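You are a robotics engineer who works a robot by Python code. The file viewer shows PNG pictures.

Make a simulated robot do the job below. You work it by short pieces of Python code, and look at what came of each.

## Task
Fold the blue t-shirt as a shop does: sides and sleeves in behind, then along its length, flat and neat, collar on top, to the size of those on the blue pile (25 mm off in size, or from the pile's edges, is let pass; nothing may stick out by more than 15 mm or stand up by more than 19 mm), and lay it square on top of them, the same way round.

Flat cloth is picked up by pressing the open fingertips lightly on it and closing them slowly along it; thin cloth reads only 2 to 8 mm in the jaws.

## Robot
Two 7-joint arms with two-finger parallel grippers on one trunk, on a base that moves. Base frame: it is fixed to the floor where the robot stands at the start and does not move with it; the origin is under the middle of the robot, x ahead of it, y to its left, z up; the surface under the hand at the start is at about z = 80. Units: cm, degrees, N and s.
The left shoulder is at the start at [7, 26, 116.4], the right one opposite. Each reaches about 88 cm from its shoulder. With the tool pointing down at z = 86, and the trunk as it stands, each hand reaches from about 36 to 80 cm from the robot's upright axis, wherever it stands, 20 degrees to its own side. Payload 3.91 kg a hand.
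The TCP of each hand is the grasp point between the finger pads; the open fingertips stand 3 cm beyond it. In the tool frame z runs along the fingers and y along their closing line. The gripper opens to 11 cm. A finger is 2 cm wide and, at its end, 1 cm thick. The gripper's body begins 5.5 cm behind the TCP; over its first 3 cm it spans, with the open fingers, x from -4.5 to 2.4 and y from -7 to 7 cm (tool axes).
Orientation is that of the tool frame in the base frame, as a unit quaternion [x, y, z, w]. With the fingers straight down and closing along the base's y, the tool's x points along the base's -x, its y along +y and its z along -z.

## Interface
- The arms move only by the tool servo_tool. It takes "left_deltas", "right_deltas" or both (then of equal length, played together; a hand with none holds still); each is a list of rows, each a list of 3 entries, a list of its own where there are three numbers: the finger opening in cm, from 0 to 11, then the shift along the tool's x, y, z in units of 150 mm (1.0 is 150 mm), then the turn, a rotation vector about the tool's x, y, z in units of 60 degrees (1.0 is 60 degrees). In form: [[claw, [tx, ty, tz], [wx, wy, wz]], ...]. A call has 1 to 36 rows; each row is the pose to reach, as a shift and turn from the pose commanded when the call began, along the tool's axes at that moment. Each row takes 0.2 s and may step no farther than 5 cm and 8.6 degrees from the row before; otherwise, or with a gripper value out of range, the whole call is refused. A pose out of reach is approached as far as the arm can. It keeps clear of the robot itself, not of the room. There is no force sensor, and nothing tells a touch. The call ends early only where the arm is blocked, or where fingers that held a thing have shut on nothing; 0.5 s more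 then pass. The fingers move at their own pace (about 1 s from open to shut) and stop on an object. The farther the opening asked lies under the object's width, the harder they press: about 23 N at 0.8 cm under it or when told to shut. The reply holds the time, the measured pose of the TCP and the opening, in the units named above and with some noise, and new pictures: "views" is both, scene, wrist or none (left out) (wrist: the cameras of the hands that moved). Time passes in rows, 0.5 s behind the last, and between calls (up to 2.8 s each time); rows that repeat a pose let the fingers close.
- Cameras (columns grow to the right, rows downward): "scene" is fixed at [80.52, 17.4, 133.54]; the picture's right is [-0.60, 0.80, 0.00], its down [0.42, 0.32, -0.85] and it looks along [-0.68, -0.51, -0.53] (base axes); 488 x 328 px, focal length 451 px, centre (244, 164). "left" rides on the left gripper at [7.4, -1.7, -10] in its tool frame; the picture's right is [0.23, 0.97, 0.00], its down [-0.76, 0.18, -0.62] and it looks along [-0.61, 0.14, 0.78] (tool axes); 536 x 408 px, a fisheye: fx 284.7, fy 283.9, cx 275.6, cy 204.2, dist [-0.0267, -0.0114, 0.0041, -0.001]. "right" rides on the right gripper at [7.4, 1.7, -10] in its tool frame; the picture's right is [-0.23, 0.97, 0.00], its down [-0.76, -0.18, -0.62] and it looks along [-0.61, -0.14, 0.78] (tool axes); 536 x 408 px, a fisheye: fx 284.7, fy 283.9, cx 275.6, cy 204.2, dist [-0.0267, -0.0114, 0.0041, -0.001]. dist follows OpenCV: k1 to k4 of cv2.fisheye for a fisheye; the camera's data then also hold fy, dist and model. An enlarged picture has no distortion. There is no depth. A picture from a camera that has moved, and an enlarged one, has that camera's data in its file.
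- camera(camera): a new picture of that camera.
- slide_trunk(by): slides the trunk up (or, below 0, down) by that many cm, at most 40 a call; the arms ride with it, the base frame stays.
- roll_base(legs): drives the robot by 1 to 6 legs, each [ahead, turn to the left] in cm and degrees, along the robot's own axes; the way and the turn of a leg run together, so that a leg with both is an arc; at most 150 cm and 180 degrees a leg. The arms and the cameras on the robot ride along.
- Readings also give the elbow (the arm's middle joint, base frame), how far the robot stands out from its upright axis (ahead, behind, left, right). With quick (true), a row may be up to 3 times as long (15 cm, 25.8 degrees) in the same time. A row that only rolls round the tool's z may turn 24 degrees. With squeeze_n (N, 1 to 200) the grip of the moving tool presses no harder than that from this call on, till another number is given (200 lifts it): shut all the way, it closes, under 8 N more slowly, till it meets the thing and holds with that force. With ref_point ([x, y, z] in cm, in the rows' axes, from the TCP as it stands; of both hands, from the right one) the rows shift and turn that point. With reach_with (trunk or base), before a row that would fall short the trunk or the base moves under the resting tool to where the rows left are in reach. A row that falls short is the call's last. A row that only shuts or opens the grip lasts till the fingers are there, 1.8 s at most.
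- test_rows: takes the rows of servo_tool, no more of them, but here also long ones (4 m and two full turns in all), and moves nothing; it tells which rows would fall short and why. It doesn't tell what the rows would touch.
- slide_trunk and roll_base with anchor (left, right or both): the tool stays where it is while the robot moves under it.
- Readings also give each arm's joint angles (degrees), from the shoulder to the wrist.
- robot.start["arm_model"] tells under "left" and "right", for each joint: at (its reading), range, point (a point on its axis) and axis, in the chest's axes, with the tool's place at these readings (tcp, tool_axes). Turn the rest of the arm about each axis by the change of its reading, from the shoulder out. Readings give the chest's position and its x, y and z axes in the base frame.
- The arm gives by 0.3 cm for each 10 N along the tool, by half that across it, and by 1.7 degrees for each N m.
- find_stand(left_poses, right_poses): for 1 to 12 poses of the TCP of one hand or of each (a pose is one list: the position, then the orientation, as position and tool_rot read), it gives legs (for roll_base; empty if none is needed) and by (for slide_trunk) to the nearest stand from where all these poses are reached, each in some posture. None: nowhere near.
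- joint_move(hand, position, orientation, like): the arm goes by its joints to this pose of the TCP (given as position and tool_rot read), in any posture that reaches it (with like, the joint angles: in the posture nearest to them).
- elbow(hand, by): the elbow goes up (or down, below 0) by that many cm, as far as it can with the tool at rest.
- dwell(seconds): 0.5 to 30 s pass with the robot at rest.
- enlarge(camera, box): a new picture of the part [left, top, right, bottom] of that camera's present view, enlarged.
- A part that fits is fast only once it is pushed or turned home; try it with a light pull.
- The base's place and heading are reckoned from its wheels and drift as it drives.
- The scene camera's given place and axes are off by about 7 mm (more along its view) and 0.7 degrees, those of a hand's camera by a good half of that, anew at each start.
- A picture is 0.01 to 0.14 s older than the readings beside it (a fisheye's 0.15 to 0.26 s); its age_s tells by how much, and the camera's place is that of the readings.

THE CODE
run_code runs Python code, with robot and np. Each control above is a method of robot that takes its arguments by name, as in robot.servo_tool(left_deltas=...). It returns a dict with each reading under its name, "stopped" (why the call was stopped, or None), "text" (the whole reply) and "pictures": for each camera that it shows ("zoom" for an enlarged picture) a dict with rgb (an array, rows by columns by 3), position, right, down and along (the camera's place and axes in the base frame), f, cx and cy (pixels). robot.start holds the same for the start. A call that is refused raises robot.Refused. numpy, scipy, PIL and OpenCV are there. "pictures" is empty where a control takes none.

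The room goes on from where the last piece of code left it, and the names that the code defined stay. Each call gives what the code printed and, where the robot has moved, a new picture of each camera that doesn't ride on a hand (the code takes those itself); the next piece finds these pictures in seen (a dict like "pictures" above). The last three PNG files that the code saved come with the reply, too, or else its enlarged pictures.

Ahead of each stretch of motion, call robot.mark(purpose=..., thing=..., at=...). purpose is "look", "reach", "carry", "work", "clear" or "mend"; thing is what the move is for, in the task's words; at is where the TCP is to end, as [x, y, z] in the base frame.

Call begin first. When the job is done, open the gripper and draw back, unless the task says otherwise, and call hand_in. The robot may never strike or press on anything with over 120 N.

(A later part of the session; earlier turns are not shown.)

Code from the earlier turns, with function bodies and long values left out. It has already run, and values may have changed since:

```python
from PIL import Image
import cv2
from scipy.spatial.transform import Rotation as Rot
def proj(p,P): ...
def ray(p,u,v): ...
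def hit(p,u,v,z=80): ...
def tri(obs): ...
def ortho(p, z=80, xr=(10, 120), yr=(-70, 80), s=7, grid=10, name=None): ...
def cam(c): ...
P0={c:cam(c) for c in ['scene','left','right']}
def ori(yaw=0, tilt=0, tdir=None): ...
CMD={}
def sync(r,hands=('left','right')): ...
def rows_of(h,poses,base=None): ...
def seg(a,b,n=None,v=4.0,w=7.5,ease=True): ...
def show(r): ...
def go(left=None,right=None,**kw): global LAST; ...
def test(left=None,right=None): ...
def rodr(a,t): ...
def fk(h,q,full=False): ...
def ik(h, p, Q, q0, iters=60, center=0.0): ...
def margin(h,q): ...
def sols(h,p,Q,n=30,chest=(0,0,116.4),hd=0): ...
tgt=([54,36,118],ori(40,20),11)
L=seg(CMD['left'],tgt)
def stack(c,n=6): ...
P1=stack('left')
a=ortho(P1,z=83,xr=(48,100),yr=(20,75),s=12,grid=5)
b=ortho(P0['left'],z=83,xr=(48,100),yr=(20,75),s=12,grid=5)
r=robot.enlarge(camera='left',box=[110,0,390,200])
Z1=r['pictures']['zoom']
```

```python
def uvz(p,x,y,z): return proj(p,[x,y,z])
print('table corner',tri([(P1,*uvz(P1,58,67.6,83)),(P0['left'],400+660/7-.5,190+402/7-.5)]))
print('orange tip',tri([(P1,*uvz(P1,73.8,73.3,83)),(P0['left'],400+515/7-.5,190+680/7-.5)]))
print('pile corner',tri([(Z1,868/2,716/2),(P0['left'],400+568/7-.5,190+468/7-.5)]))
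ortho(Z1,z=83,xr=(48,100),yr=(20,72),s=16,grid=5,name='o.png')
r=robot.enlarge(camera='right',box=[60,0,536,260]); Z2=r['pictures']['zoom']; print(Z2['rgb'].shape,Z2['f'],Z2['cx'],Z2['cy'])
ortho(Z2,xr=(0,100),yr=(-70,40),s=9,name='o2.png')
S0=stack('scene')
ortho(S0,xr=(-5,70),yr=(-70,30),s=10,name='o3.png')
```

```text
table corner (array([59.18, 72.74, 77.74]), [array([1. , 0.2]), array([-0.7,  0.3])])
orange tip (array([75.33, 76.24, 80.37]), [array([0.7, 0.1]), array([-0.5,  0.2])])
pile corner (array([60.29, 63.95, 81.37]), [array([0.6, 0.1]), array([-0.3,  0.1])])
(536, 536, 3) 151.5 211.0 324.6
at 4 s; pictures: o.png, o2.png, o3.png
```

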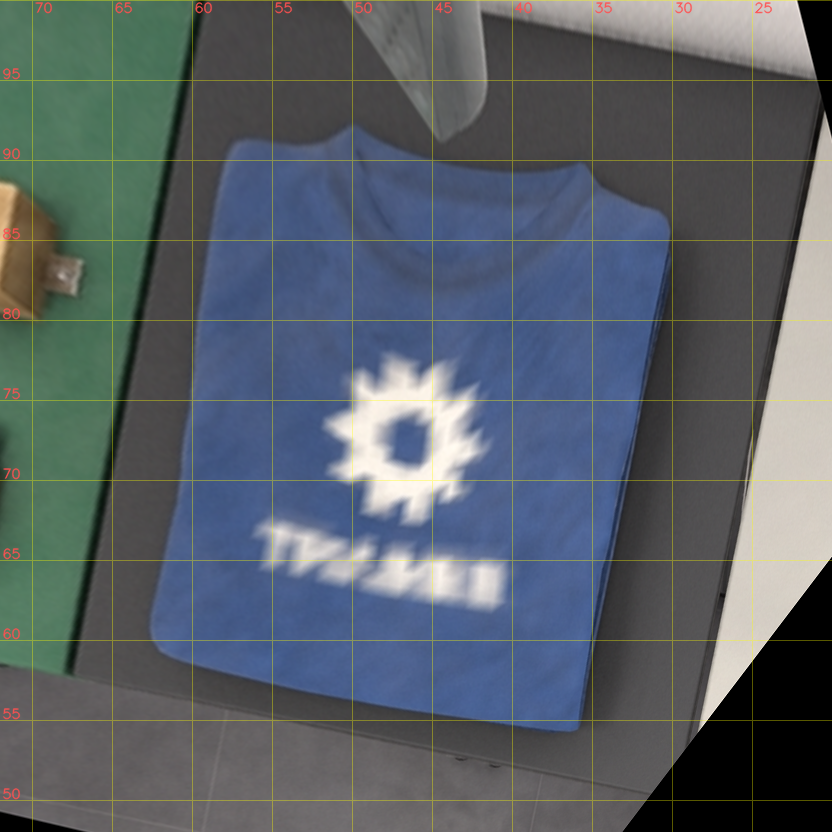

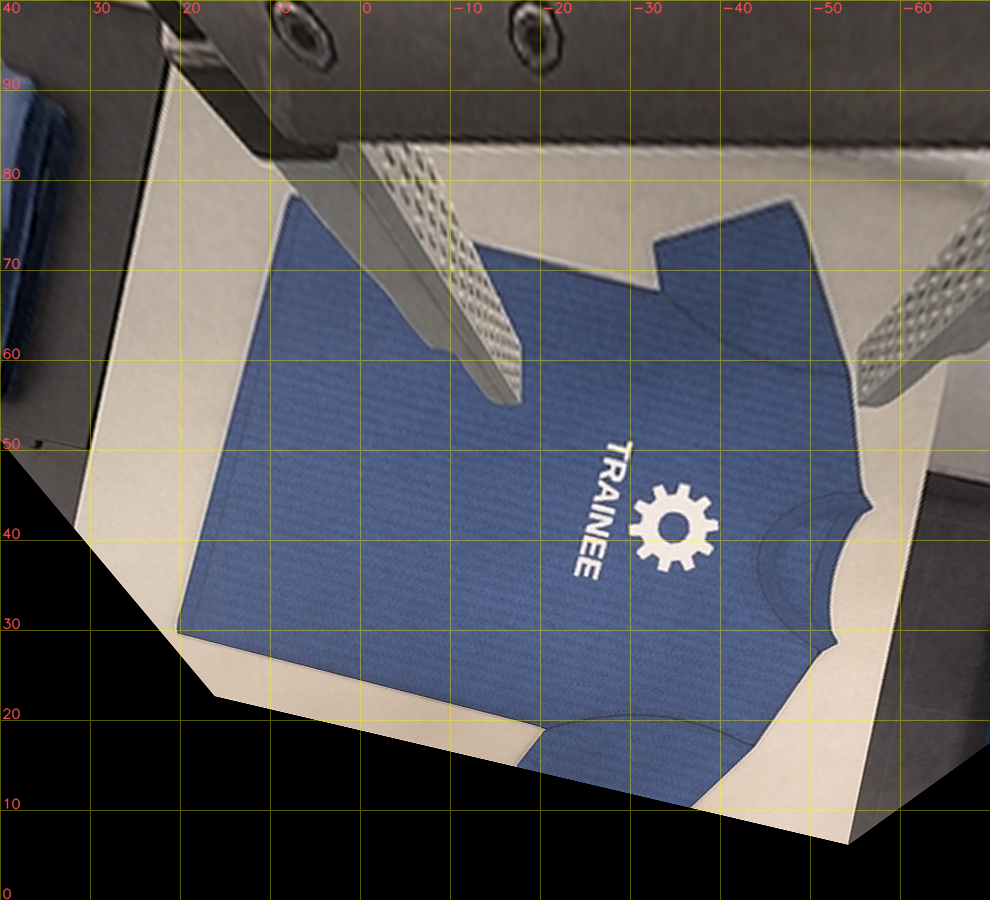

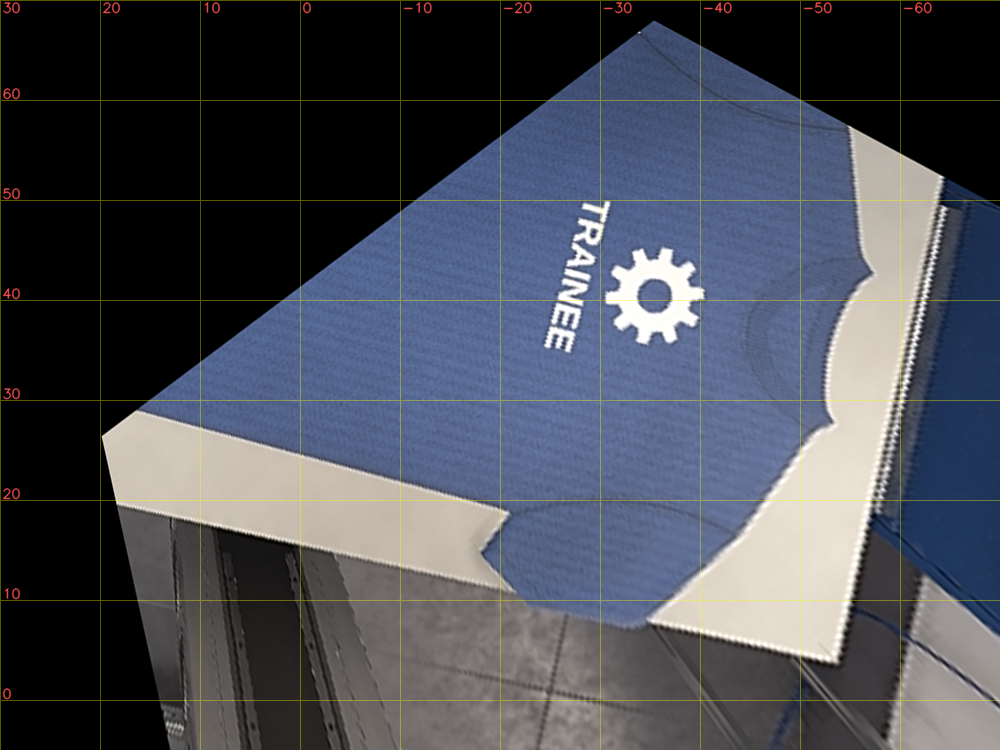

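```python
A=14.5; sh=np.array([np.sin(np.radians(A)),np.cos(np.radians(A)),0]); th=np.array([np.cos(np.radians(A)),-np.sin(np.radians(A)),0]); O=np.array([36.0,-55.2,0])
def SP(s,t,z): return O+s*sh+t*th+[0,0,z]
def track(h,poses,q0,chest=(0,0,116.4),hd=0,verbose=True):
    Z=Rot.from_euler('z',-hd,degrees=True);q=np.array(q0,float);out=[]
    for p,Q in poses:
        q,e=ik(h,Z.apply(np.array(p,float)-chest),Z*Q,q,center=0.3);out.append((q,e))
        if verbose: print('   ',np.array(p).round(0),q.round(0),'m',round(margin(h,q)),'err',round(e,1),'el',fk(h,q,True)[2][3].round(0))
    return out
for cz in (116.4,):
  for h,s,yaw,q0 in [('left',68,255.5,[95,26,-114,104,-68,0,60]),('left',68,75.5,[95,26,-114,104,-68,0,-110]),('right',6.5,75.5,[93,41,-110,104,-72,0,70]),('right',6.5,75.5,[-29.3,136.3,51.9,122.6,-75.6,38.6,80])]:
    print(h,yaw,cz)
    ps=[(SP(s,-13.8,95),ori(yaw)),(SP(s,-13.8,83),ori(yaw)),(SP(s,0,97),ori(yaw)),(SP(s,14,110),ori(yaw)),(SP(s,0,97),ori(yaw,20,-A)),(SP(s,-16,83),ori(yaw,35,-A)),(SP(s,0,95),ori(yaw)),(SP(s,11,83),ori(yaw)),(SP(s,-3,97),ori(yaw)),(SP(s,-16,108),ori(yaw)),(SP(s,-3,96),ori(yaw,-15,-A)),(SP(s,11,83),ori(yaw,-30,-A))]
    track(h,ps,q0,chest=(0,0,cz))
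```

```text
left 255.5 116.4
    [40. 14. 95.] [ 115.   20. -112.  130.  -65.   10.   94.] m 14 err 0.0 el [41. 36. 14.]
    [40. 14. 83.] [  96.   18. -116.  124.  -67.   -8.   89.] m 17 err 0.0 el [44. 35.  3.]
    [53. 11. 97.] [ 114.   12. -116.   97.  -67.   21.   69.] m 17 err 0.0 el [42. 31. 14.]
    [ 67.   7. 110.] [ 118.  -15. -144.   35.  -76.   66.   32.] m 3 err 1.3 el [40. 14. 15.]
    [53. 11. 97.] [ 113.   18. -111.  114.  -66.   -5.   80.] m 18 err 0.0 el [41. 35. 13.]
    [38. 15. 83.] [ 101.  -10. -147.  143.  -66.  -61.  137.] m 0 err 1.2 el [44. 18.  5.]
    [53. 11. 95.] [ 112.   12. -115.   97.  -67.   19.   69.] m 17 err 0.0 el [42. 31. 13.]
    [64.  8. 83.] [  91.   -3. -116.   48.  -70.   18.   40.] m 14 err 0.0 el [45. 21. -1.]
    [50. 11. 97.] [ 115.   14. -114.  105.  -67.   19.   75.] m 17 err 0.0 el [41. 33. 15.]
    [ 38.  15. 108.] [ 133.   24. -104.  132.  -66.   31.   95.] m 12 err 0.0 el [34. 39. 24.]
    [50. 11. 96.] [ 114.    7. -121.   91.  -68.   37.   65.] m 16 err 0.0 el [42. 28. 14.]
    [64.  8. 83.] [  89.  -17. -146.   27.  -78.   65.   29.] m 1 err 6.8 el [43. 13. -3.]
left 75.5 116.4
    [40. 14. 95.] [ 115.   20. -112.  130.  -65.   10.  -86.] m 14 err 0.0 el [41. 36. 14.]
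    [40. 14. 83.] [  97.   18. -116.  124.  -67.   -8.  -91.] m 17 err 0.0 el [44. 35.  3.]
    [53. 11. 97.] [ 115.   11. -117.   97.  -66.   22. -110.] m 18 err 0.0 el [42. 31. 14.]
    [ 67.   7. 110.] [ 119.  -15. -146.   37.  -70.   67. -144.] m 1 err 1.1 el [40. 14. 15.]
    [53. 11. 97.] [ 113.   18. -111.  114.  -65.   -5. -100.] m 19 err 0.0 el [41. 35. 13.]
    [38. 15. 83.] [  96.   -2. -137.  143.  -79.  -59.  -44.] m 1 err 1.5 el [45. 23.  2.]
    [53. 11. 95.] [ 112.   11. -117.   97.  -66.   19. -110.] m 18 err 0.0 el [42. 31. 13.]
    [64.  8. 83.] [  94.   -4. -124.   52.  -64.   23. -134.] m 19 err 0.0 el [45. 21.  1.]
    [50. 11. 97.] [ 115.   14. -115.  105.  -66.   19. -105.] m 18 err 0.0 el [41. 32. 15.]
    [ 38.  15. 108.] [ 133.   24. -104.  132.  -66.   31.  -85.] m 12 err 0.0 el [34. 39. 24.]
    [50. 11. 96.] [ 115.    7. -123.   91.  -67.   38. -115.] m 17 err 0.0 el [42. 28. 14.]
    [64.  8. 83.] [  90.  -15. -136.   32.  -82.   61. -150.] m 2 err 9.3 el [43. 14. -2.]
right 75.5 116.4
    [ 24. -45.  95.] [ 129.   78. -135.  134.  -78.   13.   68.] m 6 err 8.5 el [ 16. -63.   5.]
    [ 24. -45.  83.] [ 60.  89. -80. 142. -78. -16.  67.] m 2 err 0.0 el [ 11. -64.  -2.]
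    [ 38. -49.  97.] [-23. 124.   6. 123. -56.  16.  61.] m 21 err 0.0 el [ 18. -57.  19.]
    [ 51. -52. 110.] [-33. 142.  14.  84. -63.  44.  43.] m 5 err 0.0 el [ 26. -49.  24.]
    [ 38. -49.  97.] [ -9. 118.  -4. 136. -52.  -9.  64.] m 8 err 0.0 el [ 13. -60.  17.]
    [ 22. -45.  83.] [  90.  120. -147.  144.    0.  -41.  -13.] m 0 err 3.0 el [-10. -60.  -3.]
    [ 38. -49.  95.] [-26. 123.   7. 123. -55.  13.  61.] m 21 err 0.0 el [ 19. -58.  17.]
    [ 48. -52.  83.] [-61. 132.  15.  95. -37.  15.  56.] m 5 err 0.0 el [ 31. -53.  10.]
    [ 35. -48.  97.] [-17. 123.   2. 129. -56.  14.  64.] m 15 err 0.0 el [ 16. -58.  19.]
    [ 22. -45. 108.] [ 13. 147. -25. 138. -42.  38.  58.] m 0 err 3.5 el [  3. -48.  31.]
    [ 35. -48.  96.] [-30. 128.   7. 119. -58.  29.  59.] m 19 err 0.0 el [ 22. -55.  19.]
    [ 48. -52.  83.] [-60. 145.  -2.  88. -25.  45.  61.] m 2 err 5.7 el [ 35. -48.  13.]
right 75.5 116.4
    [ 24. -45.  95.] [-22. 147. -36. 138. -11.  12.  57.] m 0 err 3.8 el [ 21. -48.  27.]
    [ 24. -45.  83.] [-35. 112.  -8. 141. -45. -20.  63.] m 3 err 0.0 el [ 17. -61.   9.]
    [ 38. -49.  97.] [-23. 124.   6. 123. -56.  16.  61.] m 21 err 0.0 el [ 18. -57.  19.]
    [ 51. -52. 110.] [-33. 142.  14.  84. -63.  44.  43.] m 5 err 0.0 el [ 26. -49.  24.]
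    [ 38. -49.  97.] [ -9. 118.  -4. 136. -52.  -9.  64.] m 8 err 0.0 el [ 13. -60.  17.]
    [ 22. -45.  83.] [  90.  120. -147.  144.    0.  -41.  -13.] m 0 err 3.0 el [-10. -60.  -3.]
    [ 38. -49.  95.] [-26. 123.   7. 123. -55.  13.  61.] m 21 err 0.0 el [ 19. -58.  17.]
    [ 48. -52.  83.] [-61. 132.  15.  95. -37.  15.  56.] m 5 err 0.0 el [ 31. -53.  10.]
    [ 35. -48.  97.] [-17. 123.   2. 129. -56.  14.  64.] m 15 err 0.0 el [ 16. -58.  19.]
    [ 22. -45. 108.] [ 13. 147. -25. 138. -42.  38.  58.] m 0 err 3.5 el [  3. -48.  31.]
    [ 35. -48.  96.] [-30. 128.   7. 119. -58.  29.  59.] m 19 err 0.0 el [ 22. -55.  19.]
    [ 48. -52.  83.] [-60. 145.  -2.  88. -25.  45.  61.] m 2 err 5.7 el [ 35. -48.  13.]
at 4 s; pictures: none, as the robot has not moved
```

```python
def reachmap(h,lat,yaw,q0,cz):
    print(h,'chest',cz)
    ds=list(range(26,86,4)); print('          ',' '.join(f'{d:3d}' for d in ds))
    for z in (83,109):
      for tilt in (-30,-15,0,15,30):
        res={}
        qm,e=ik(h,np.array([50,lat,z-cz]),ori(yaw,tilt,0),q0,center=0.3,iters=100)
        for seq in ([d for d in ds if d>=50],[d for d in ds if d<50][::-1]):
            q=qm
            for d in seq:
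                q,e=ik(h,np.array([d,lat,z-cz]),ori(yaw,tilt,0),q,center=0.3,iters=40); res[d]=f'{margin(h,q):3.0f}' if e<0.3 else '  .'
        print(f'z{z:3d} t{tilt:4d}',' '.join(res[d] for d in ds))
for cz in (106,116.4,126):
    reachmap('left',31,270,[95,26,-114,104,-68,0,70],cz)
for cz in (106,116.4,126):
    reachmap('right',-31,90,[-25,123,7,123,-55,13,61],cz)
```

```text
left chest 106
            26  30  34  38  42  46  50  54  58  62  66  70  74  78  82
z 83 t -30   2  10  10   9   9   8   7   0   .   .   .   .   .   .   .
z 83 t -15   .   0   8  10  10  10  10   9   8   5   .   .   .   .   .
z 83 t   0   .   .   .   6  11  12  12  12  12  12  10   8   .   .   .
z 83 t  15   .   .   .   .   4  12  13  14  15  15  15  15  14   0   .
z 83 t  30   .   .   .   .   .   4  13  15  17  18  19  20  21  22  19
z109 t -30   0   0   1   .   .   .   .   .   .   .   .   .   .   .   .
z109 t -15   0   1   1   2   3   2   .   .   .   .   .   .   .   .   .
z109 t   0   0   0   1   2   4   4   5   5   5   .   .   .   .   .   .
z109 t  15   .   .   1   2   4   5   6   7   8   8   7   3   .   .   .
z109 t  30   .   .   .   1   4   5   7   8   9  11  11  12  11   9   .
left chest 116.4
            26  30  34  38  42  46  50  54  58  62  66  70  74  78  82
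z 83 t -30  11  11  11  11  10  10   8   6   .   .   .   .   .   .   .
z 83 t -15   0   7  12  12  12  12  12  11  10  10   .   .   .   .   .
z 83 t   0   .   .   5  13  13  14  14  15  14  14  12   8   .   .   .
z 83 t  15   .   .   .   4  12  15  16  17  18  18  19  18  18   .   .
z 83 t  30   .   .   .   .   5  12  19  21  22  24  25  26  27  30  20
z109 t -30   3   6   6   5   5   0   .   .   .   .   .   .   .   .   .
z109 t -15   .   3   6   6   7   7   6   6   .   .   .   .   .   .   .
z109 t   0   .   .   2   7   7   8   8   8   8   7   4   .   .   .   .
z109 t  15   .   .   .   0   8   8   9  10  11  11  11  10  11   .   .
z109 t  30   .   .   .   .   .   5  10  11  12  13  14  15  15  15   5
left chest 126
            26  30  34  38  42  46  50  54  58  62  66  70  74  78  82
z 83 t -30  13  13  13  12  12  11   9   0   .   .   .   .   .   .   .
z 83 t -15  13  14  14  14  14  14  14  13  11   3   .   .   .   .   .
z 83 t   0   5  11  15  16  16  17  17  17  17  16  16   .   .   .   .
z 83 t  15   0   5  10  17  19  20  21  22  22  23  23  23  17   .   .
z 83 t  30   1   4   8  13  18  25  32  32  32  33  34  36  38  20   .
z109 t -30   0   9   9   8   8   7   4   .   .   .   .   .   .   .   .
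z109 t -15   .   .   8   9   9   9   9   8   7   1   .   .   .   .   .
z109 t   0   .   .   .   6  10  10  11  11  11  10   9   0   .   .   .
z109 t  15   .   .   .   .   4  11  12  12  13  14  14  13  12   .   .
z109 t  30   .   .   .   .   .   2  11  13  15  16  17  18  19  19  20
right chest 106
            26  30  34  38  42  46  50  54  58  62  66  70  74  78  82
z 83 t -30   2   5   2   0   .   .   .   .   .   .   .   .   .   .   .
z 83 t -15   .   1   6   4   2   0   .   .   .   .   .   .   .   .   .
z 83 t   0   .   .   .   7   6   4   1   0   .   .   .   .   .   .   .
z 83 t  15   .   .   .   .   5   6   5   3   0   .   .   .   .   .   .
z 83 t  30   .   .   .   .   .   5   7   6   4   2   .   .   .   .   .
z109 t -30   1   .   .   .   .   .   .   .   .   .   .   .   .   .   .
z109 t -15   7   3   0   .   .   .   .   .   .   .   .   .   .   .   .
z109 t   0   2   8   6   3   0   1   .   .   .   .   .   .   .   .   .
z109 t  15   .   .   5   8   6   4   1   0   .   .   .   .   .   .   .
z109 t  30   .   .   .   2   8   9   7   5   2   0   0   .   .   .   .
right chest 116.4
            26  30  34  38  42  46  50  54  58  62  66  70  74  78  82
z 83 t -30   .   .   .   .   .   .   .   .   .   .   .   .   .   .   .
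z 83 t -15   .   0   0   .   .   .   .   .   .   .   .   .   .   .   .
z 83 t   0   .   .   0   0   0   .   .   .   .   .   .   .   .   .   .
z 83 t  15   .   .   .   0   0   0   .   .   .   .   .   .   .   .   .
z 83 t  30   .   .   .   .   .   .   .   .   .   .   .   .   .   .   .
z109 t -30   4   5   1   0   .   .   .   .   .   .   .   .   .   .   .
z109 t -15   .   4   7   3   0   .   .   .   .   .   .   .   .   .   .
z109 t   0   .   .   2   8   6   3   0   0   .   .   .   .   .   .   .
z109 t  15   .   .   .   0   8   8   5   3   0   0   .   .   .   .   .
z109 t  30   .   .   .   .   .   6   9   7   5   3   0   0   .   .   .
right chest 126
            26  30  34  38  42  46  50  54  58  62  66  70  74  78  82
z 83 t -30   .   .   .   .   .   .   .   .   .   .   .   .   .   .   .
z 83 t -15   .   .   .   .   .   .   .   .   .   .   .   .   .   .   .
z 83 t   0   .   .   .   .   .   .   .   .   .   .   .   .   .   .   .
z 83 t  15   .   .   .   .   .   .   .   .   .   .   .   .   .   .   .
z 83 t  30   1   .   .   .   .   .   .   .   .   .   .   .   .   .   .
z109 t -30   1   6   3   0   .   .   .   .   .   .   .   .   .   .   .
z109 t -15   .   0   7   5   2   0   1   .   .   .   .   .   .   .   .
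z109 t   0   .   .   .   6   7   4   1   1   .   .   .   .   .   .   .
z109 t  15   .   .   .   .   4   8   6   4   1   0   .   .   .   .   .
z109 t  30   .   .   .   .   .   3   8   7   5   3   0   .   .   .   .
at 4 s; pictures: none, as the robot has not moved
```

```python
print('cabinet floor corner',hit(S0,155,143,0),'side table legs',hit(S0,252,150,0),hit(S0,213,127,0))
print('right cam cabinet corner',hit(P0['right'],60,92,0), 'floor/wall',hit(P0['right'],32,160,0),hit(P0['right'],128,148,0))
r=robot.enlarge(camera='right',box=[0,0,200,200]); Image.fromarray(r['pictures']['zoom']['rgb']).resize((900,900),Image.BICUBIC).save('z1.png'); Za=r['pictures']['zoom']
r=robot.enlarge(camera='left',box=[150,0,536,200]); Image.fromarray(r['pictures']['zoom']['rgb']).resize((900,900),Image.BICUBIC).save('z2.png'); Zb=r['pictures']['zoom']
r=robot.enlarge(camera='scene',box=[288,130,488,328]); Image.fromarray(r['pictures']['zoom']['rgb']).save('z3.png'); Zc=r['pictures']['zoom']
```

```text
cabinet floor corner [ -76.46 -167.85    0.  ] side table legs [-104.86 -116.21    0.  ] [-113.44 -153.45    0.  ]
right cam cabinet corner [  27.01 -149.25   -0.  ] floor/wall [  54.59 -204.39   -0.  ] [  74.02 -121.34    0.  ]
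at 4 s; pictures: z1.png, z2.png, z3.png
```

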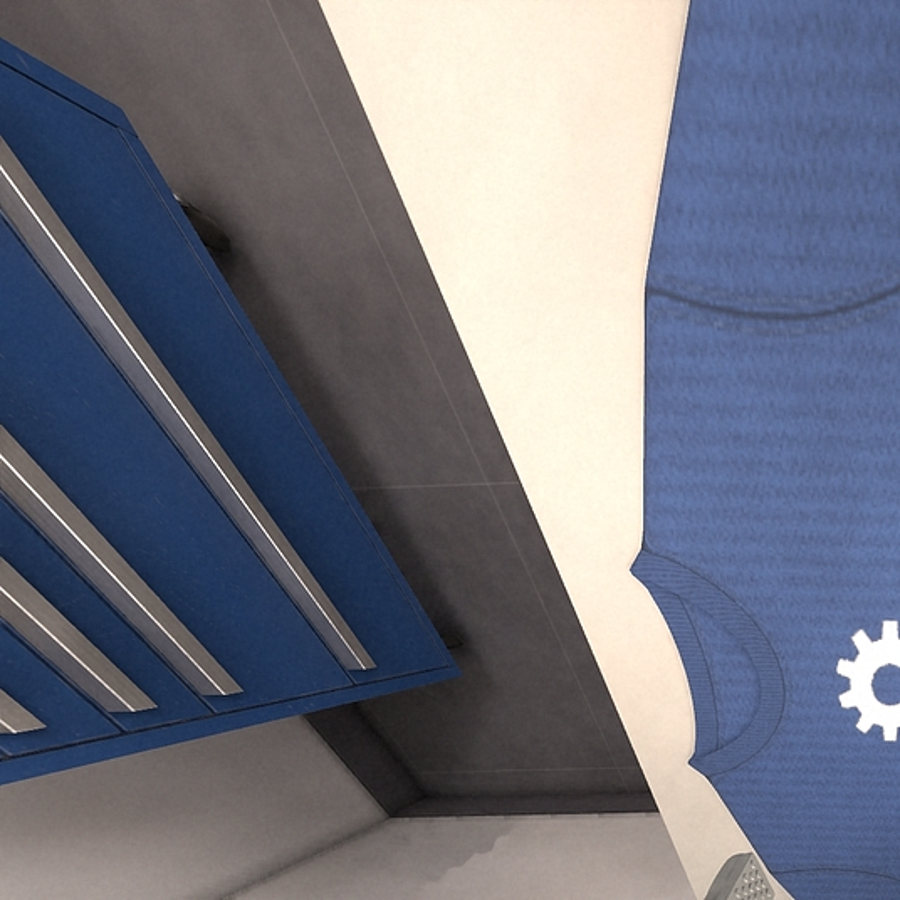

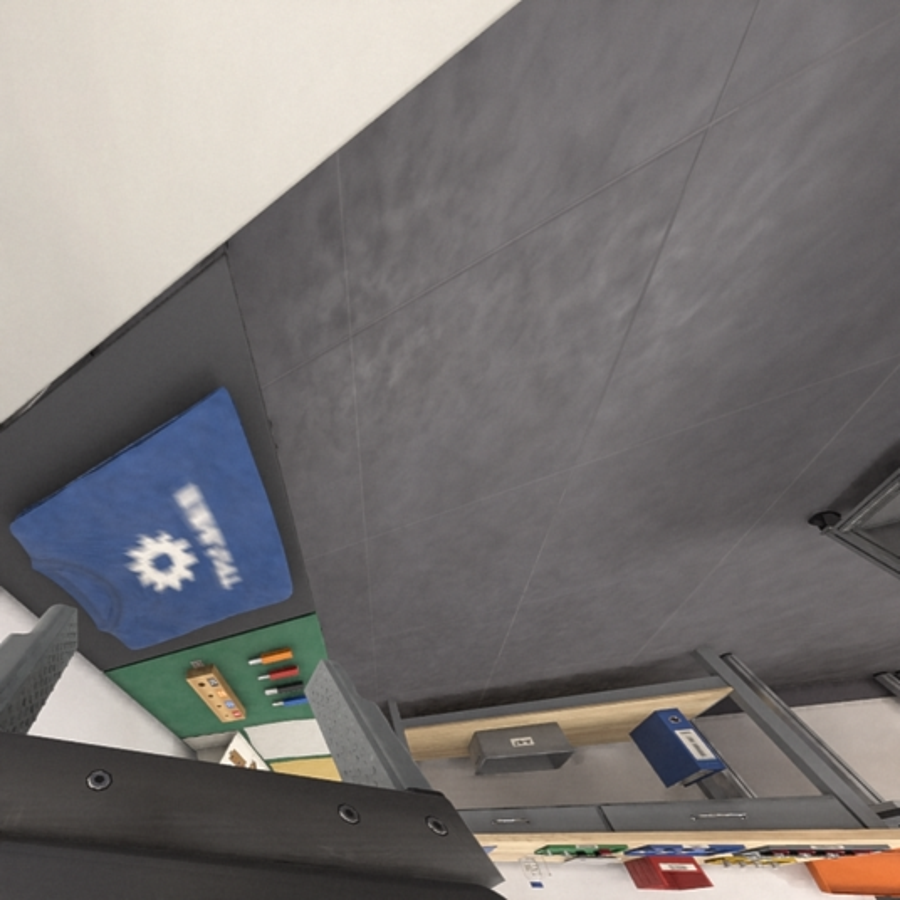

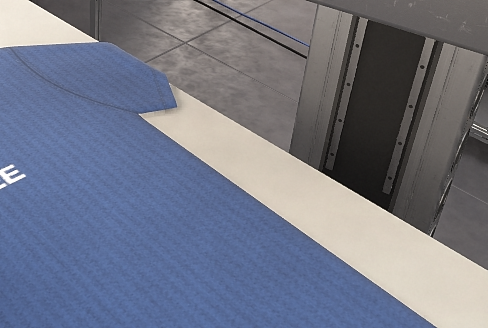

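```python
for cz in (122,128):
  for h,s,yaw,q0 in [('left',68,255.5,[95,26,-114,104,-68,0,60]),('right',6.5,75.5,[93,41,-110,104,-72,0,70])]:
    print(h,yaw,cz)
    ps=[(SP(s,-13.8,95),ori(yaw)),(SP(s,-13.8,83),ori(yaw)),(SP(s,0,97),ori(yaw)),(SP(s,14,110),ori(yaw,10,-A)),(SP(s,0,97),ori(yaw,20,-A)),(SP(s,-16,83),ori(yaw,30,-A)),(SP(s,0,95),ori(yaw)),(SP(s,11,83),ori(yaw)),(SP(s,-3,97),ori(yaw,-10,-A)),(SP(s,-16,108),ori(yaw,-15,-A)),(SP(s,-3,96),ori(yaw,-15,-A)),(SP(s,11,83),ori(yaw,-20,-A))]
    track(h,ps,q0,chest=(0,0,cz),hd=-14.5)
```

```text
left 255.5 122
    [40. 14. 95.] [ 108.   34. -118.  143.  -68.   -5.  105.] m 1 err 0.0 el [39. 45.  9.]
    [40. 14. 83.] [  85.   34. -117.  131.  -69.  -22.   94.] m 13 err 0.0 el [40. 45. -4.]
    [53. 11. 97.] [ 109.   32. -116.  113.  -69.    8.   79.] m 15 err 0.0 el [39. 44.  9.]
    [ 67.   7. 110.] [ 120.   23. -119.   83.  -71.   21.   59.] m 13 err 0.0 el [39. 38. 17.]
    [53. 11. 97.] [ 108.   35. -116.  128.  -69.  -18.   90.] m 15 err 0.0 el [39. 45.  9.]
    [38. 15. 83.] [  83.   17. -139.  144.  -82.  -67.  136.] m 0 err 2.3 el [43. 35. -7.]
    [53. 11. 95.] [ 105.   32. -116.  112.  -69.    6.   78.] m 15 err 0.0 el [40. 44.  8.]
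    [64.  8. 83.] [  86.   22. -110.   71.  -68.    3.   50.] m 16 err 0.0 el [43. 38. -4.]
    [50. 11. 97.] [ 109.   31. -118.  112.  -70.   18.   78.] m 14 err 0.0 el [39. 43. 10.]
    [ 38.  15. 108.] [ 126.   38. -109.  139.  -68.   35.  101.] m 5 err 0.0 el [33. 47. 18.]
    [50. 11. 96.] [ 107.   29. -119.  108.  -70.   23.   75.] m 14 err 0.0 el [40. 42.  9.]
    [64.  8. 83.] [  87.    2. -141.   39.  -69.   49.   38.] m 6 err 0.1 el [45. 26. -5.]
right 75.5 122
    [ 24. -45.  95.] [ 109.   64. -117.  139.  -77.   -2.   73.] m 5 err 0.0 el [ 26. -59.   5.]
    [ 24. -45.  83.] [  80.   63. -108.  127.  -71.  -20.   62.] m 13 err 0.0 el [ 26. -58.  -4.]
    [ 38. -49.  97.] [ 110.   51. -118.  109.  -74.    8.   56.] m 10 err 0.0 el [ 32. -54.   8.]
    [ 51. -52. 110.] [ 120.   36. -121.   78.  -75.   20.   40.] m 9 err 0.0 el [ 36. -46.  15.]
    [ 38. -49.  97.] [ 103.   61. -108.  123.  -71.  -16.   61.] m 13 err 0.0 el [ 28. -58.   4.]
    [ 22. -45.  83.] [ 37.  80. -85. 140. -25. -58.  20.] m 4 err 0.0 el [ 13. -63.  -8.]
    [ 38. -49.  95.] [ 106.   51. -117.  108.  -74.    5.   55.] m 10 err 0.0 el [ 32. -54.   6.]
    [ 48. -52.  83.] [  84.   36. -108.   67.  -69.    4.   32.] m 15 err 0.0 el [ 39. -46.  -4.]
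    [ 35. -48.  97.] [ 112.   48. -123.  107.  -76.   17.   55.] m 8 err 0.0 el [ 33. -52.   9.]
    [ 22. -45. 108.] [ 137.   57. -126.  135.  -83.   35.   69.] m 1 err 0.0 el [ 24. -56.  15.]
    [ 35. -48.  96.] [ 111.   45. -125.  103.  -76.   22.   53.] m 8 err 0.0 el [ 34. -51.   8.]
    [ 48. -52.  83.] [  83.   11. -145.   26.  -75.   53.   16.] m 2 err 0.5 el [ 44. -32.  -7.]
left 255.5 128
    [40. 14. 95.] [  97.   33. -119.  139.  -69.  -14.  101.] m 5 err 0.0 el [40. 45.  2.]
    [40. 14. 83.] [  74.   35. -114.  123.  -68.  -28.   85.] m 16 err 0.0 el [ 38.  46. -10.]
    [53. 11. 97.] [  99.   32. -115.  110.  -69.    1.   76.] m 15 err 0.0 el [40. 44.  4.]
    [ 67.   7. 110.] [ 112.   24. -116.   85.  -70.   13.   60.] m 14 err 0.0 el [40. 39. 12.]
    [53. 11. 97.] [  97.   35. -114.  124.  -69.  -26.   86.] m 15 err 0.0 el [39. 45.  3.]
    [38. 15. 83.] [  75.   10. -146.  134.  -84.  -73.  143.] m 0 err 1.0 el [ 43.  31. -12.]
    [53. 11. 95.] [  96.   32. -114.  108.  -68.   -1.   75.] m 16 err 0.0 el [40. 44.  2.]
    [64.  8. 83.] [  77.   20. -105.   62.  -67.   -2.   43.] m 17 err 0.0 el [42. 36. -9.]
    [50. 11. 97.] [ 100.   31. -117.  109.  -69.   11.   76.] m 15 err 0.0 el [41. 43.  5.]
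    [ 38.  15. 108.] [ 116.   37. -112.  140.  -67.   24.  101.] m 4 err 0.0 el [36. 46. 13.]
    [50. 11. 96.] [  99.   29. -118.  104.  -69.   16.   73.] m 15 err 0.0 el [41. 42.  4.]
    [64.  8. 83.] [  76.   -2. -140.   22.  -71.   50.   30.] m 7 err 1.2 el [ 43.  23. -11.]
right 75.5 128
    [ 24. -45.  95.] [  95.   64. -113.  134.  -74.  -12.   68.] m 10 err 0.0 el [ 26. -59.   0.]
    [ 24. -45.  83.] [  65.   61. -101.  119.  -66.  -25.   53.] m 18 err 0.0 el [ 26. -58.  -9.]
    [ 38. -49.  97.] [  99.   51. -114.  106.  -72.    1.   53.] m 12 err 0.0 el [ 33. -54.   3.]
    [ 51. -52. 110.] [ 112.   39. -117.   80.  -73.   13.   41.] m 11 err 0.0 el [ 36. -48.  10.]
    [ 38. -49.  97.] [  90.   61. -102.  120.  -68.  -23.   55.] m 16 err 0.0 el [ 28. -58.  -1.]
    [ 22. -45.  83.] [ 24.  75. -83. 131.  -1. -56.  -1.] m 13 err 0.0 el [ 13. -62. -12.]
    [ 38. -49.  95.] [  95.   51. -112.  104.  -71.   -1.   52.] m 13 err 0.0 el [ 33. -54.   1.]
    [ 48. -52.  83.] [  76.   33. -103.   57.  -66.    1.   26.] m 18 err 0.0 el [ 39. -44.  -9.]
    [ 35. -48.  97.] [ 102.   49. -119.  104.  -74.   10.   54.] m 10 err 0.0 el [ 34. -53.   4.]
    [ 22. -45. 108.] [ 125.   59. -124.  135.  -80.   24.   71.] m 4 err 0.0 el [ 26. -57.  11.]
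    [ 35. -48.  96.] [ 100.   45. -122.   99.  -74.   15.   51.] m 10 err 0.0 el [ 35. -51.   4.]
    [ 48. -52.  83.] [  81.   15. -143.   35.  -61.   47.   30.] m 4 err 2.1 el [ 43. -34.  -8.]
at 4 s; pictures: none, as the robot has not moved
```

```python
robot.mark(purpose='reach',thing='blue t-shirt, near side fold line',at=[float(x) for x in SP(68,-13.8,83)])
r=robot.roll_base(legs=[[-10,-14.7]]); show(r); print(r['text'])
r=robot.slide_trunk(by=8); show(r); sync(r); LAST=r
P2l=stack('left',4);P2r=stack('right',4)
Z3=robot.enlarge(camera='right',box=[60,0,536,260])['pictures']['zoom']
ortho(Z3,xr=(0,100),yr=(-70,40),s=9,name='o2.png')
Z4=robot.enlarge(camera='left',box=[0,0,480,230])['pictures']['zoom']
ortho(Z4,xr=(0,110),yr=(-40,80),s=8,name='o1.png')
```

```text
t 5.5 stopped None
  left [51.6, 22.38, 117.89] [-0.214, 0.961, 0.039, 0.168] g 11.0 J [151.8, 27.0, -143.7, 101.8, -67.4, 28.0, -172.7] el [25.4, 35.0, 145.7]
  right [21.46, -41.3, 113.13] [0.129, 0.992, 0.0, 0.0] g 11.0 J [-29.3, 136.2, 51.9, 122.6, -75.6, 38.6, 159.4] el [-0.5, -53.3, 140.8]
  base [-10.19, 1.07, -14.6] chest [-9.75, 1.21, 116.41]
clock: 5.5
left_position: [51.6, 22.38, 117.89]
left_tool_rot: [-0.214, 0.961, 0.039, 0.168]
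left_grip_width: 11.0
left_joint angles: [151.8, 27.0, -143.7, 101.8, -67.4, 28.0, -172.7]
left_elbow: [25.4, 35.0, 145.7]
right_position: [21.46, -41.3, 113.13]
right_tool_rot: [0.129, 0.992, 0.0, 0.0]
right_grip_width: 11.0
right_joint angles: [-29.3, 136.2, 51.9, 122.6, -75.6, 38.6, 159.4]
right_elbow: [-0.5, -53.3, 140.8]
trunk travel left (down, up): [-67.4, 26.6]
robot x, y, heading: [-10.19, 1.07, -14.6]
stands out: [60.0, 28.0, 50.0, 58.0]
chest position: [-9.75, 1.21, 116.41]
chest axes: [[0.9673, -0.2535, -0.0009], [0.2535, 0.9673, -0.0001], [0.0009, -0.0001, 1.0]]
t 7.0 stopped None
  left [51.6, 22.36, 125.85] [-0.214, 0.961, 0.039, 0.168] g 11.0 J [151.8, 27.0, -143.8, 101.8, -67.3, 27.9, -172.6] el [25.4, 35.0, 153.7]
  right [21.41, -41.34, 121.05] [0.129, 0.992, 0.001, -0.001] g 11.0 J [-29.4, 136.1, 51.8, 122.7, -75.5, 38.5, 159.5] el [-0.5, -53.4, 148.8]
  base [-10.19, 1.06, -14.6] chest [-9.78, 1.19, 124.44]
at 7 s; pictures: scene, o2.png, o1.png
```

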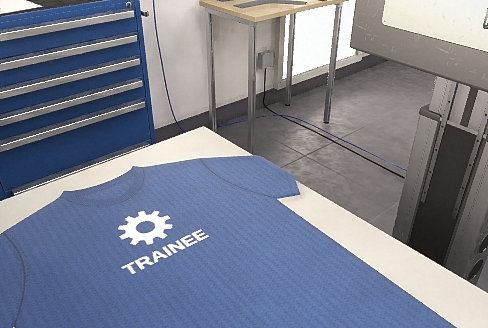

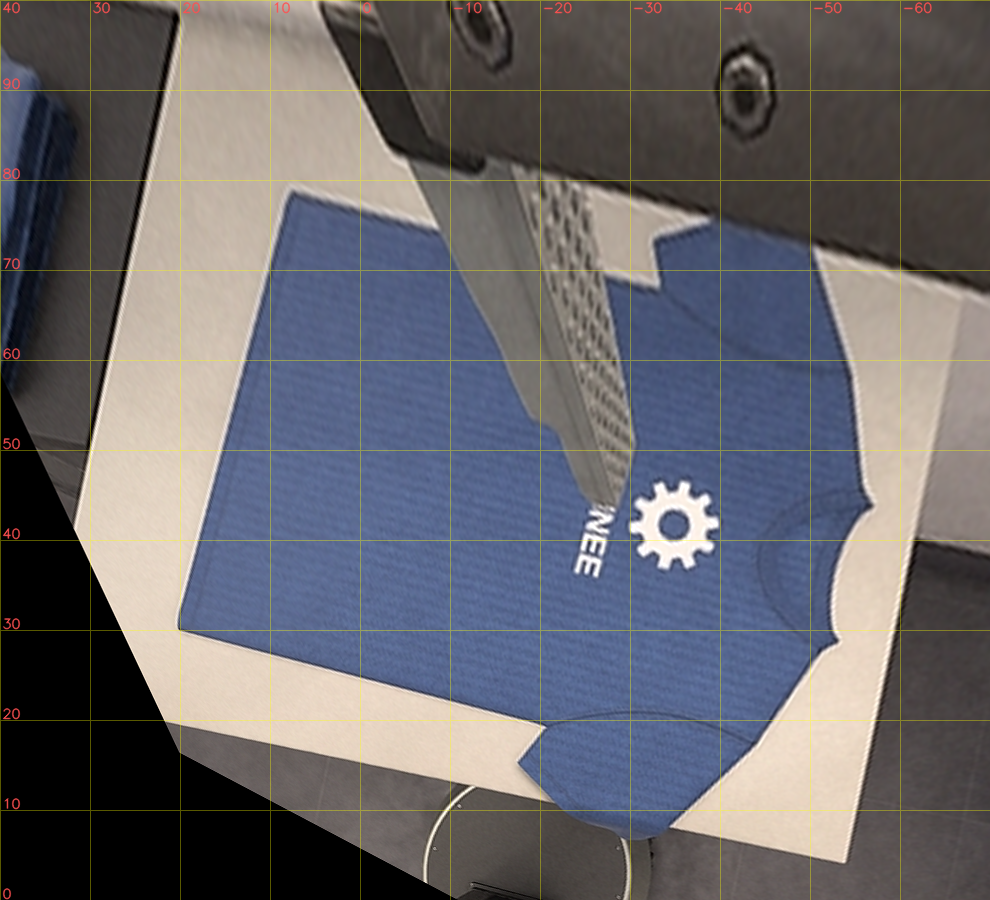

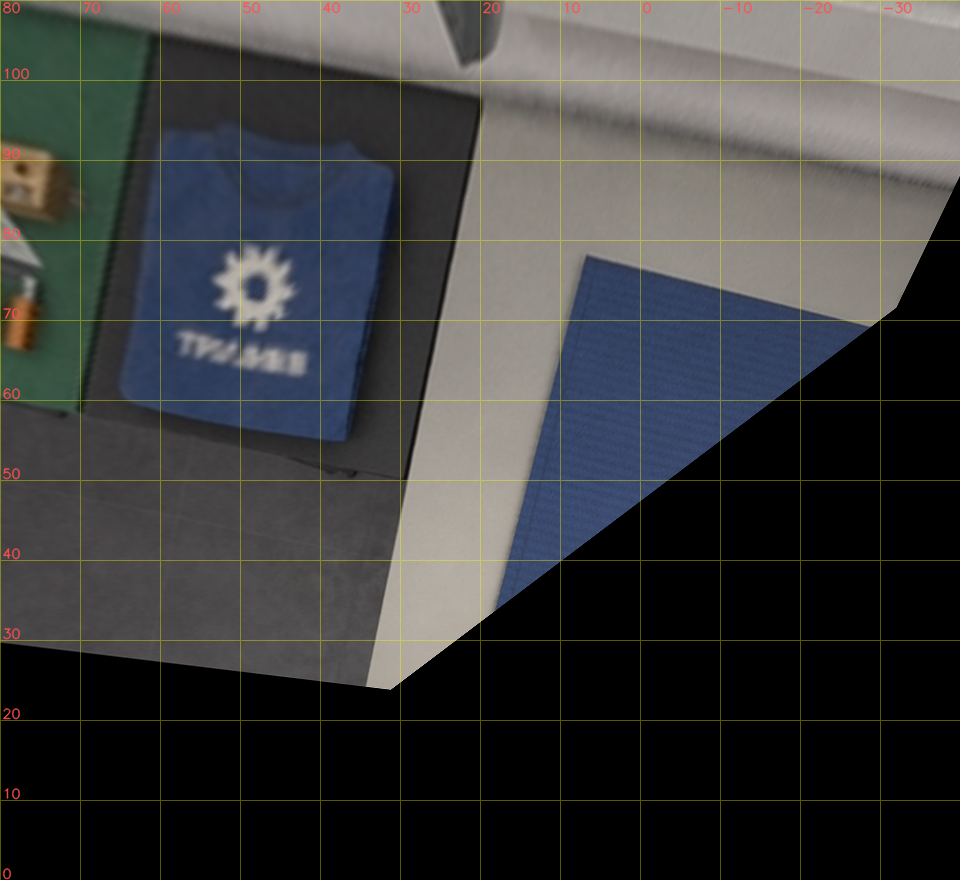

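```python
def chest(): 
    c=np.array(LAST['chest position']); ax=np.array(LAST['chest axes']); return c, LAST['robot x, y, heading'][2]
def jmove(h,p,Q,q0):
    global LAST
    c,hd=chest(); Z=Rot.from_euler('z',-hd,degrees=True)
    q,e=ik(h,Z.apply(np.array(p)-c),Z*Q,q0,center=0.3,iters=100); print(q.round(0),e)
    r=robot.joint_move(hand=h,position=[float(x) for x in p],orientation=[float(x) for x in Q.as_quat()],like=[float(x) for x in q]); LAST=r
    CMD[h]=(np.array(p,float),Q,CMD[h][2]); show(r); return r
YL,YR=255.5,75.5
robot.mark(purpose='reach',thing='blue t-shirt, near fold line at the shoulder',at=[float(x) for x in SP(6.5,-13.8,83)])
try:
    r=jmove('right',SP(6.5,-13.8,96),ori(YR),[105,55,-115,115,-72,0,60])
except robot.Refused as e: print('refused',e)
robot.mark(purpose='reach',thing='blue t-shirt, near fold line at the hem',at=[float(x) for x in SP(68,-13.8,83)])
try:
    r=jmove('left',SP(68,-13.8,96),ori(YL),[105,34,-118,120,-68,0,85])
except robot.Refused as e: print('refused',e)
P3l=stack('left',4);P3r=stack('right',4)
Image.fromarray(np.hstack([P3l['rgb'],P3r['rgb']])).resize((1608,612),Image.LANCZOS).save('w.png')
```

```text
[ 104.   53. -116.  117.  -73.    1.   62.] 0.006743839170718662
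t 12.1 stopped None
  left [51.55, 22.4, 125.93] [-0.215, 0.961, 0.039, 0.168] g 11.0 J [151.9, 26.9, -143.7, 101.5, -67.6, 28.2, -172.9] el [25.3, 34.9, 153.6]
  right [24.29, -45.49, 95.98] [-0.614, 0.79, -0.002, 0.0] g 11.0 J [107.5, 52.3, -120.6, 117.6, -70.5, 1.7, 62.4] el [6.9, -59.3, 130.4]
  base [-10.19, 1.06, -14.6] chest [-9.81, 1.23, 124.26]
[ 104.   36. -116.  121.  -69.    1.   83.] 0.005611075000886013
t 17.2 stopped None
  left [39.71, 14.03, 95.96] [0.792, 0.611, 0.0, -0.001] g 11.0 J [104.9, 35.7, -117.4, 121.1, -68.0, 1.1, 82.7] el [39.1, 35.8, 131.4]
  right [24.28, -45.48, 95.97] [-0.613, 0.79, -0.002, 0.0] g 11.0 J [107.2, 52.3, -120.6, 117.5, -70.4, 1.5, 62.4] el [6.9, -59.3, 130.4]
  base [-10.19, 1.06, -14.6] chest [-9.82, 1.22, 124.43]
at 17 s; pictures: scene, w.png
```

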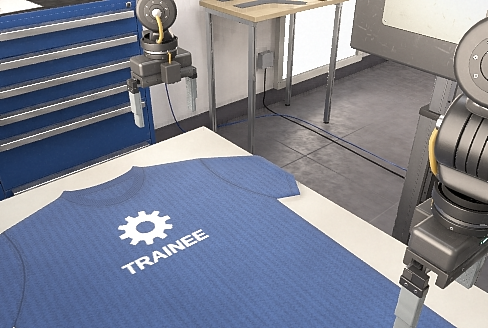

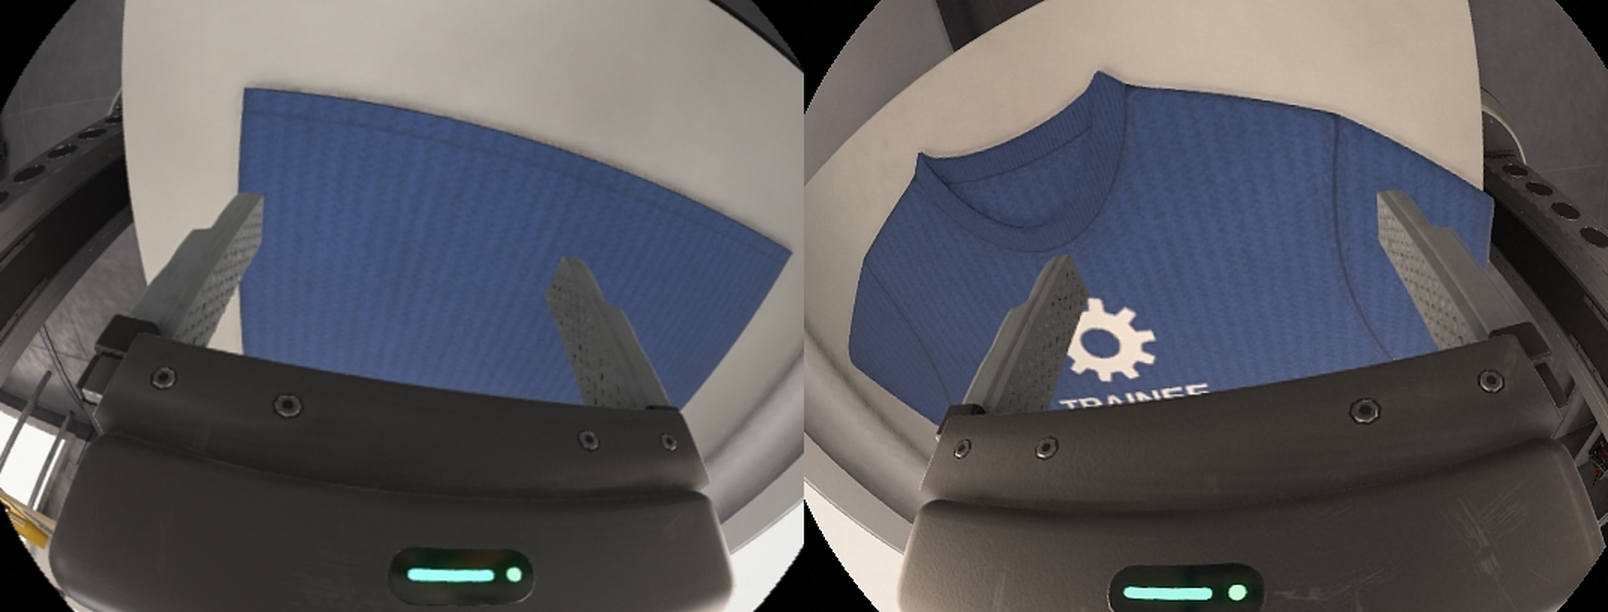

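```python
def zoom(c,box,name=None,size=1000):
    z=robot.enlarge(camera=c,box=box)['pictures']['zoom']
    if name:
        h,w=z['rgb'].shape[:2];Image.fromarray(z['rgb']).resize((size,int(size*h/w)),Image.BICUBIC).save(name)
    return z
def orthoS(p,z=80,sr=(-8,80),tr=(-45,45),s=10,grid=5,name=None,O_=None,A_=None):
    # shirt frame: up=+t, left=+s
    O_=O if O_ is None else np.array(O_); a=np.radians(A if A_ is None else A_); sh_=np.array([np.sin(a),np.cos(a),0]); th_=np.array([np.cos(a),-np.sin(a),0])
    ts=tr[1]-(np.arange(int((tr[1]-tr[0])*s))+.5)/s; ss=sr[1]-(np.arange(int((sr[1]-sr[0])*s))+.5)/s
    T,S=np.meshgrid(ts,ss,indexing='ij'); P=O_+S[...,None]*sh_+T[...,None]*th_+np.array([0,0,z])
    uv=proj(p,P).astype(np.float32); im=cv2.remap(np.ascontiguousarray(p['rgb']),uv[...,0],uv[...,1],cv2.INTER_CUBIC)
    o=im.copy()
    T0=range(int(np.ceil(tr[0]/grid))*grid,int(tr[1])+1,grid);S0_=range(int(np.ceil(sr[0]/grid))*grid,int(sr[1])+1,grid)
    for x in T0: r=int((tr[1]-x)*s);cv2.line(o,(0,r),(im.shape[1],r),(255,255,0),1)
    for y in S0_: c=int((sr[1]-y)*s);cv2.line(o,(c,0),(c,im.shape[0]),(255,255,0),1)
    im=cv2.addWeighted(o,.25,im,.75,0)
    for x in T0: cv2.putText(im,str(x),(2,int((tr[1]-x)*s)-2),0,.45,(255,80,80),1,cv2.LINE_AA)
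    for y in S0_: cv2.putText(im,str(y),(int((sr[1]-y)*s)+2,12),0,.45,(255,80,80),1,cv2.LINE_AA)
    if name: Image.fromarray(im).save(name)
    return im
z=zoom('right',[70,30,230,190],'z1.png',900)
z=zoom('left',[150,30,270,130],'z2.png',900)
Image.fromarray(np.hstack([orthoS(P3l,sr=(45,80),tr=(-32,30),s=14),orthoS(P3r,sr=(-5,35),tr=(-32,30),s=14)])).save('o.png')
```

```text
at 17 s; pictures: z1.png, z2.png, o.png
```

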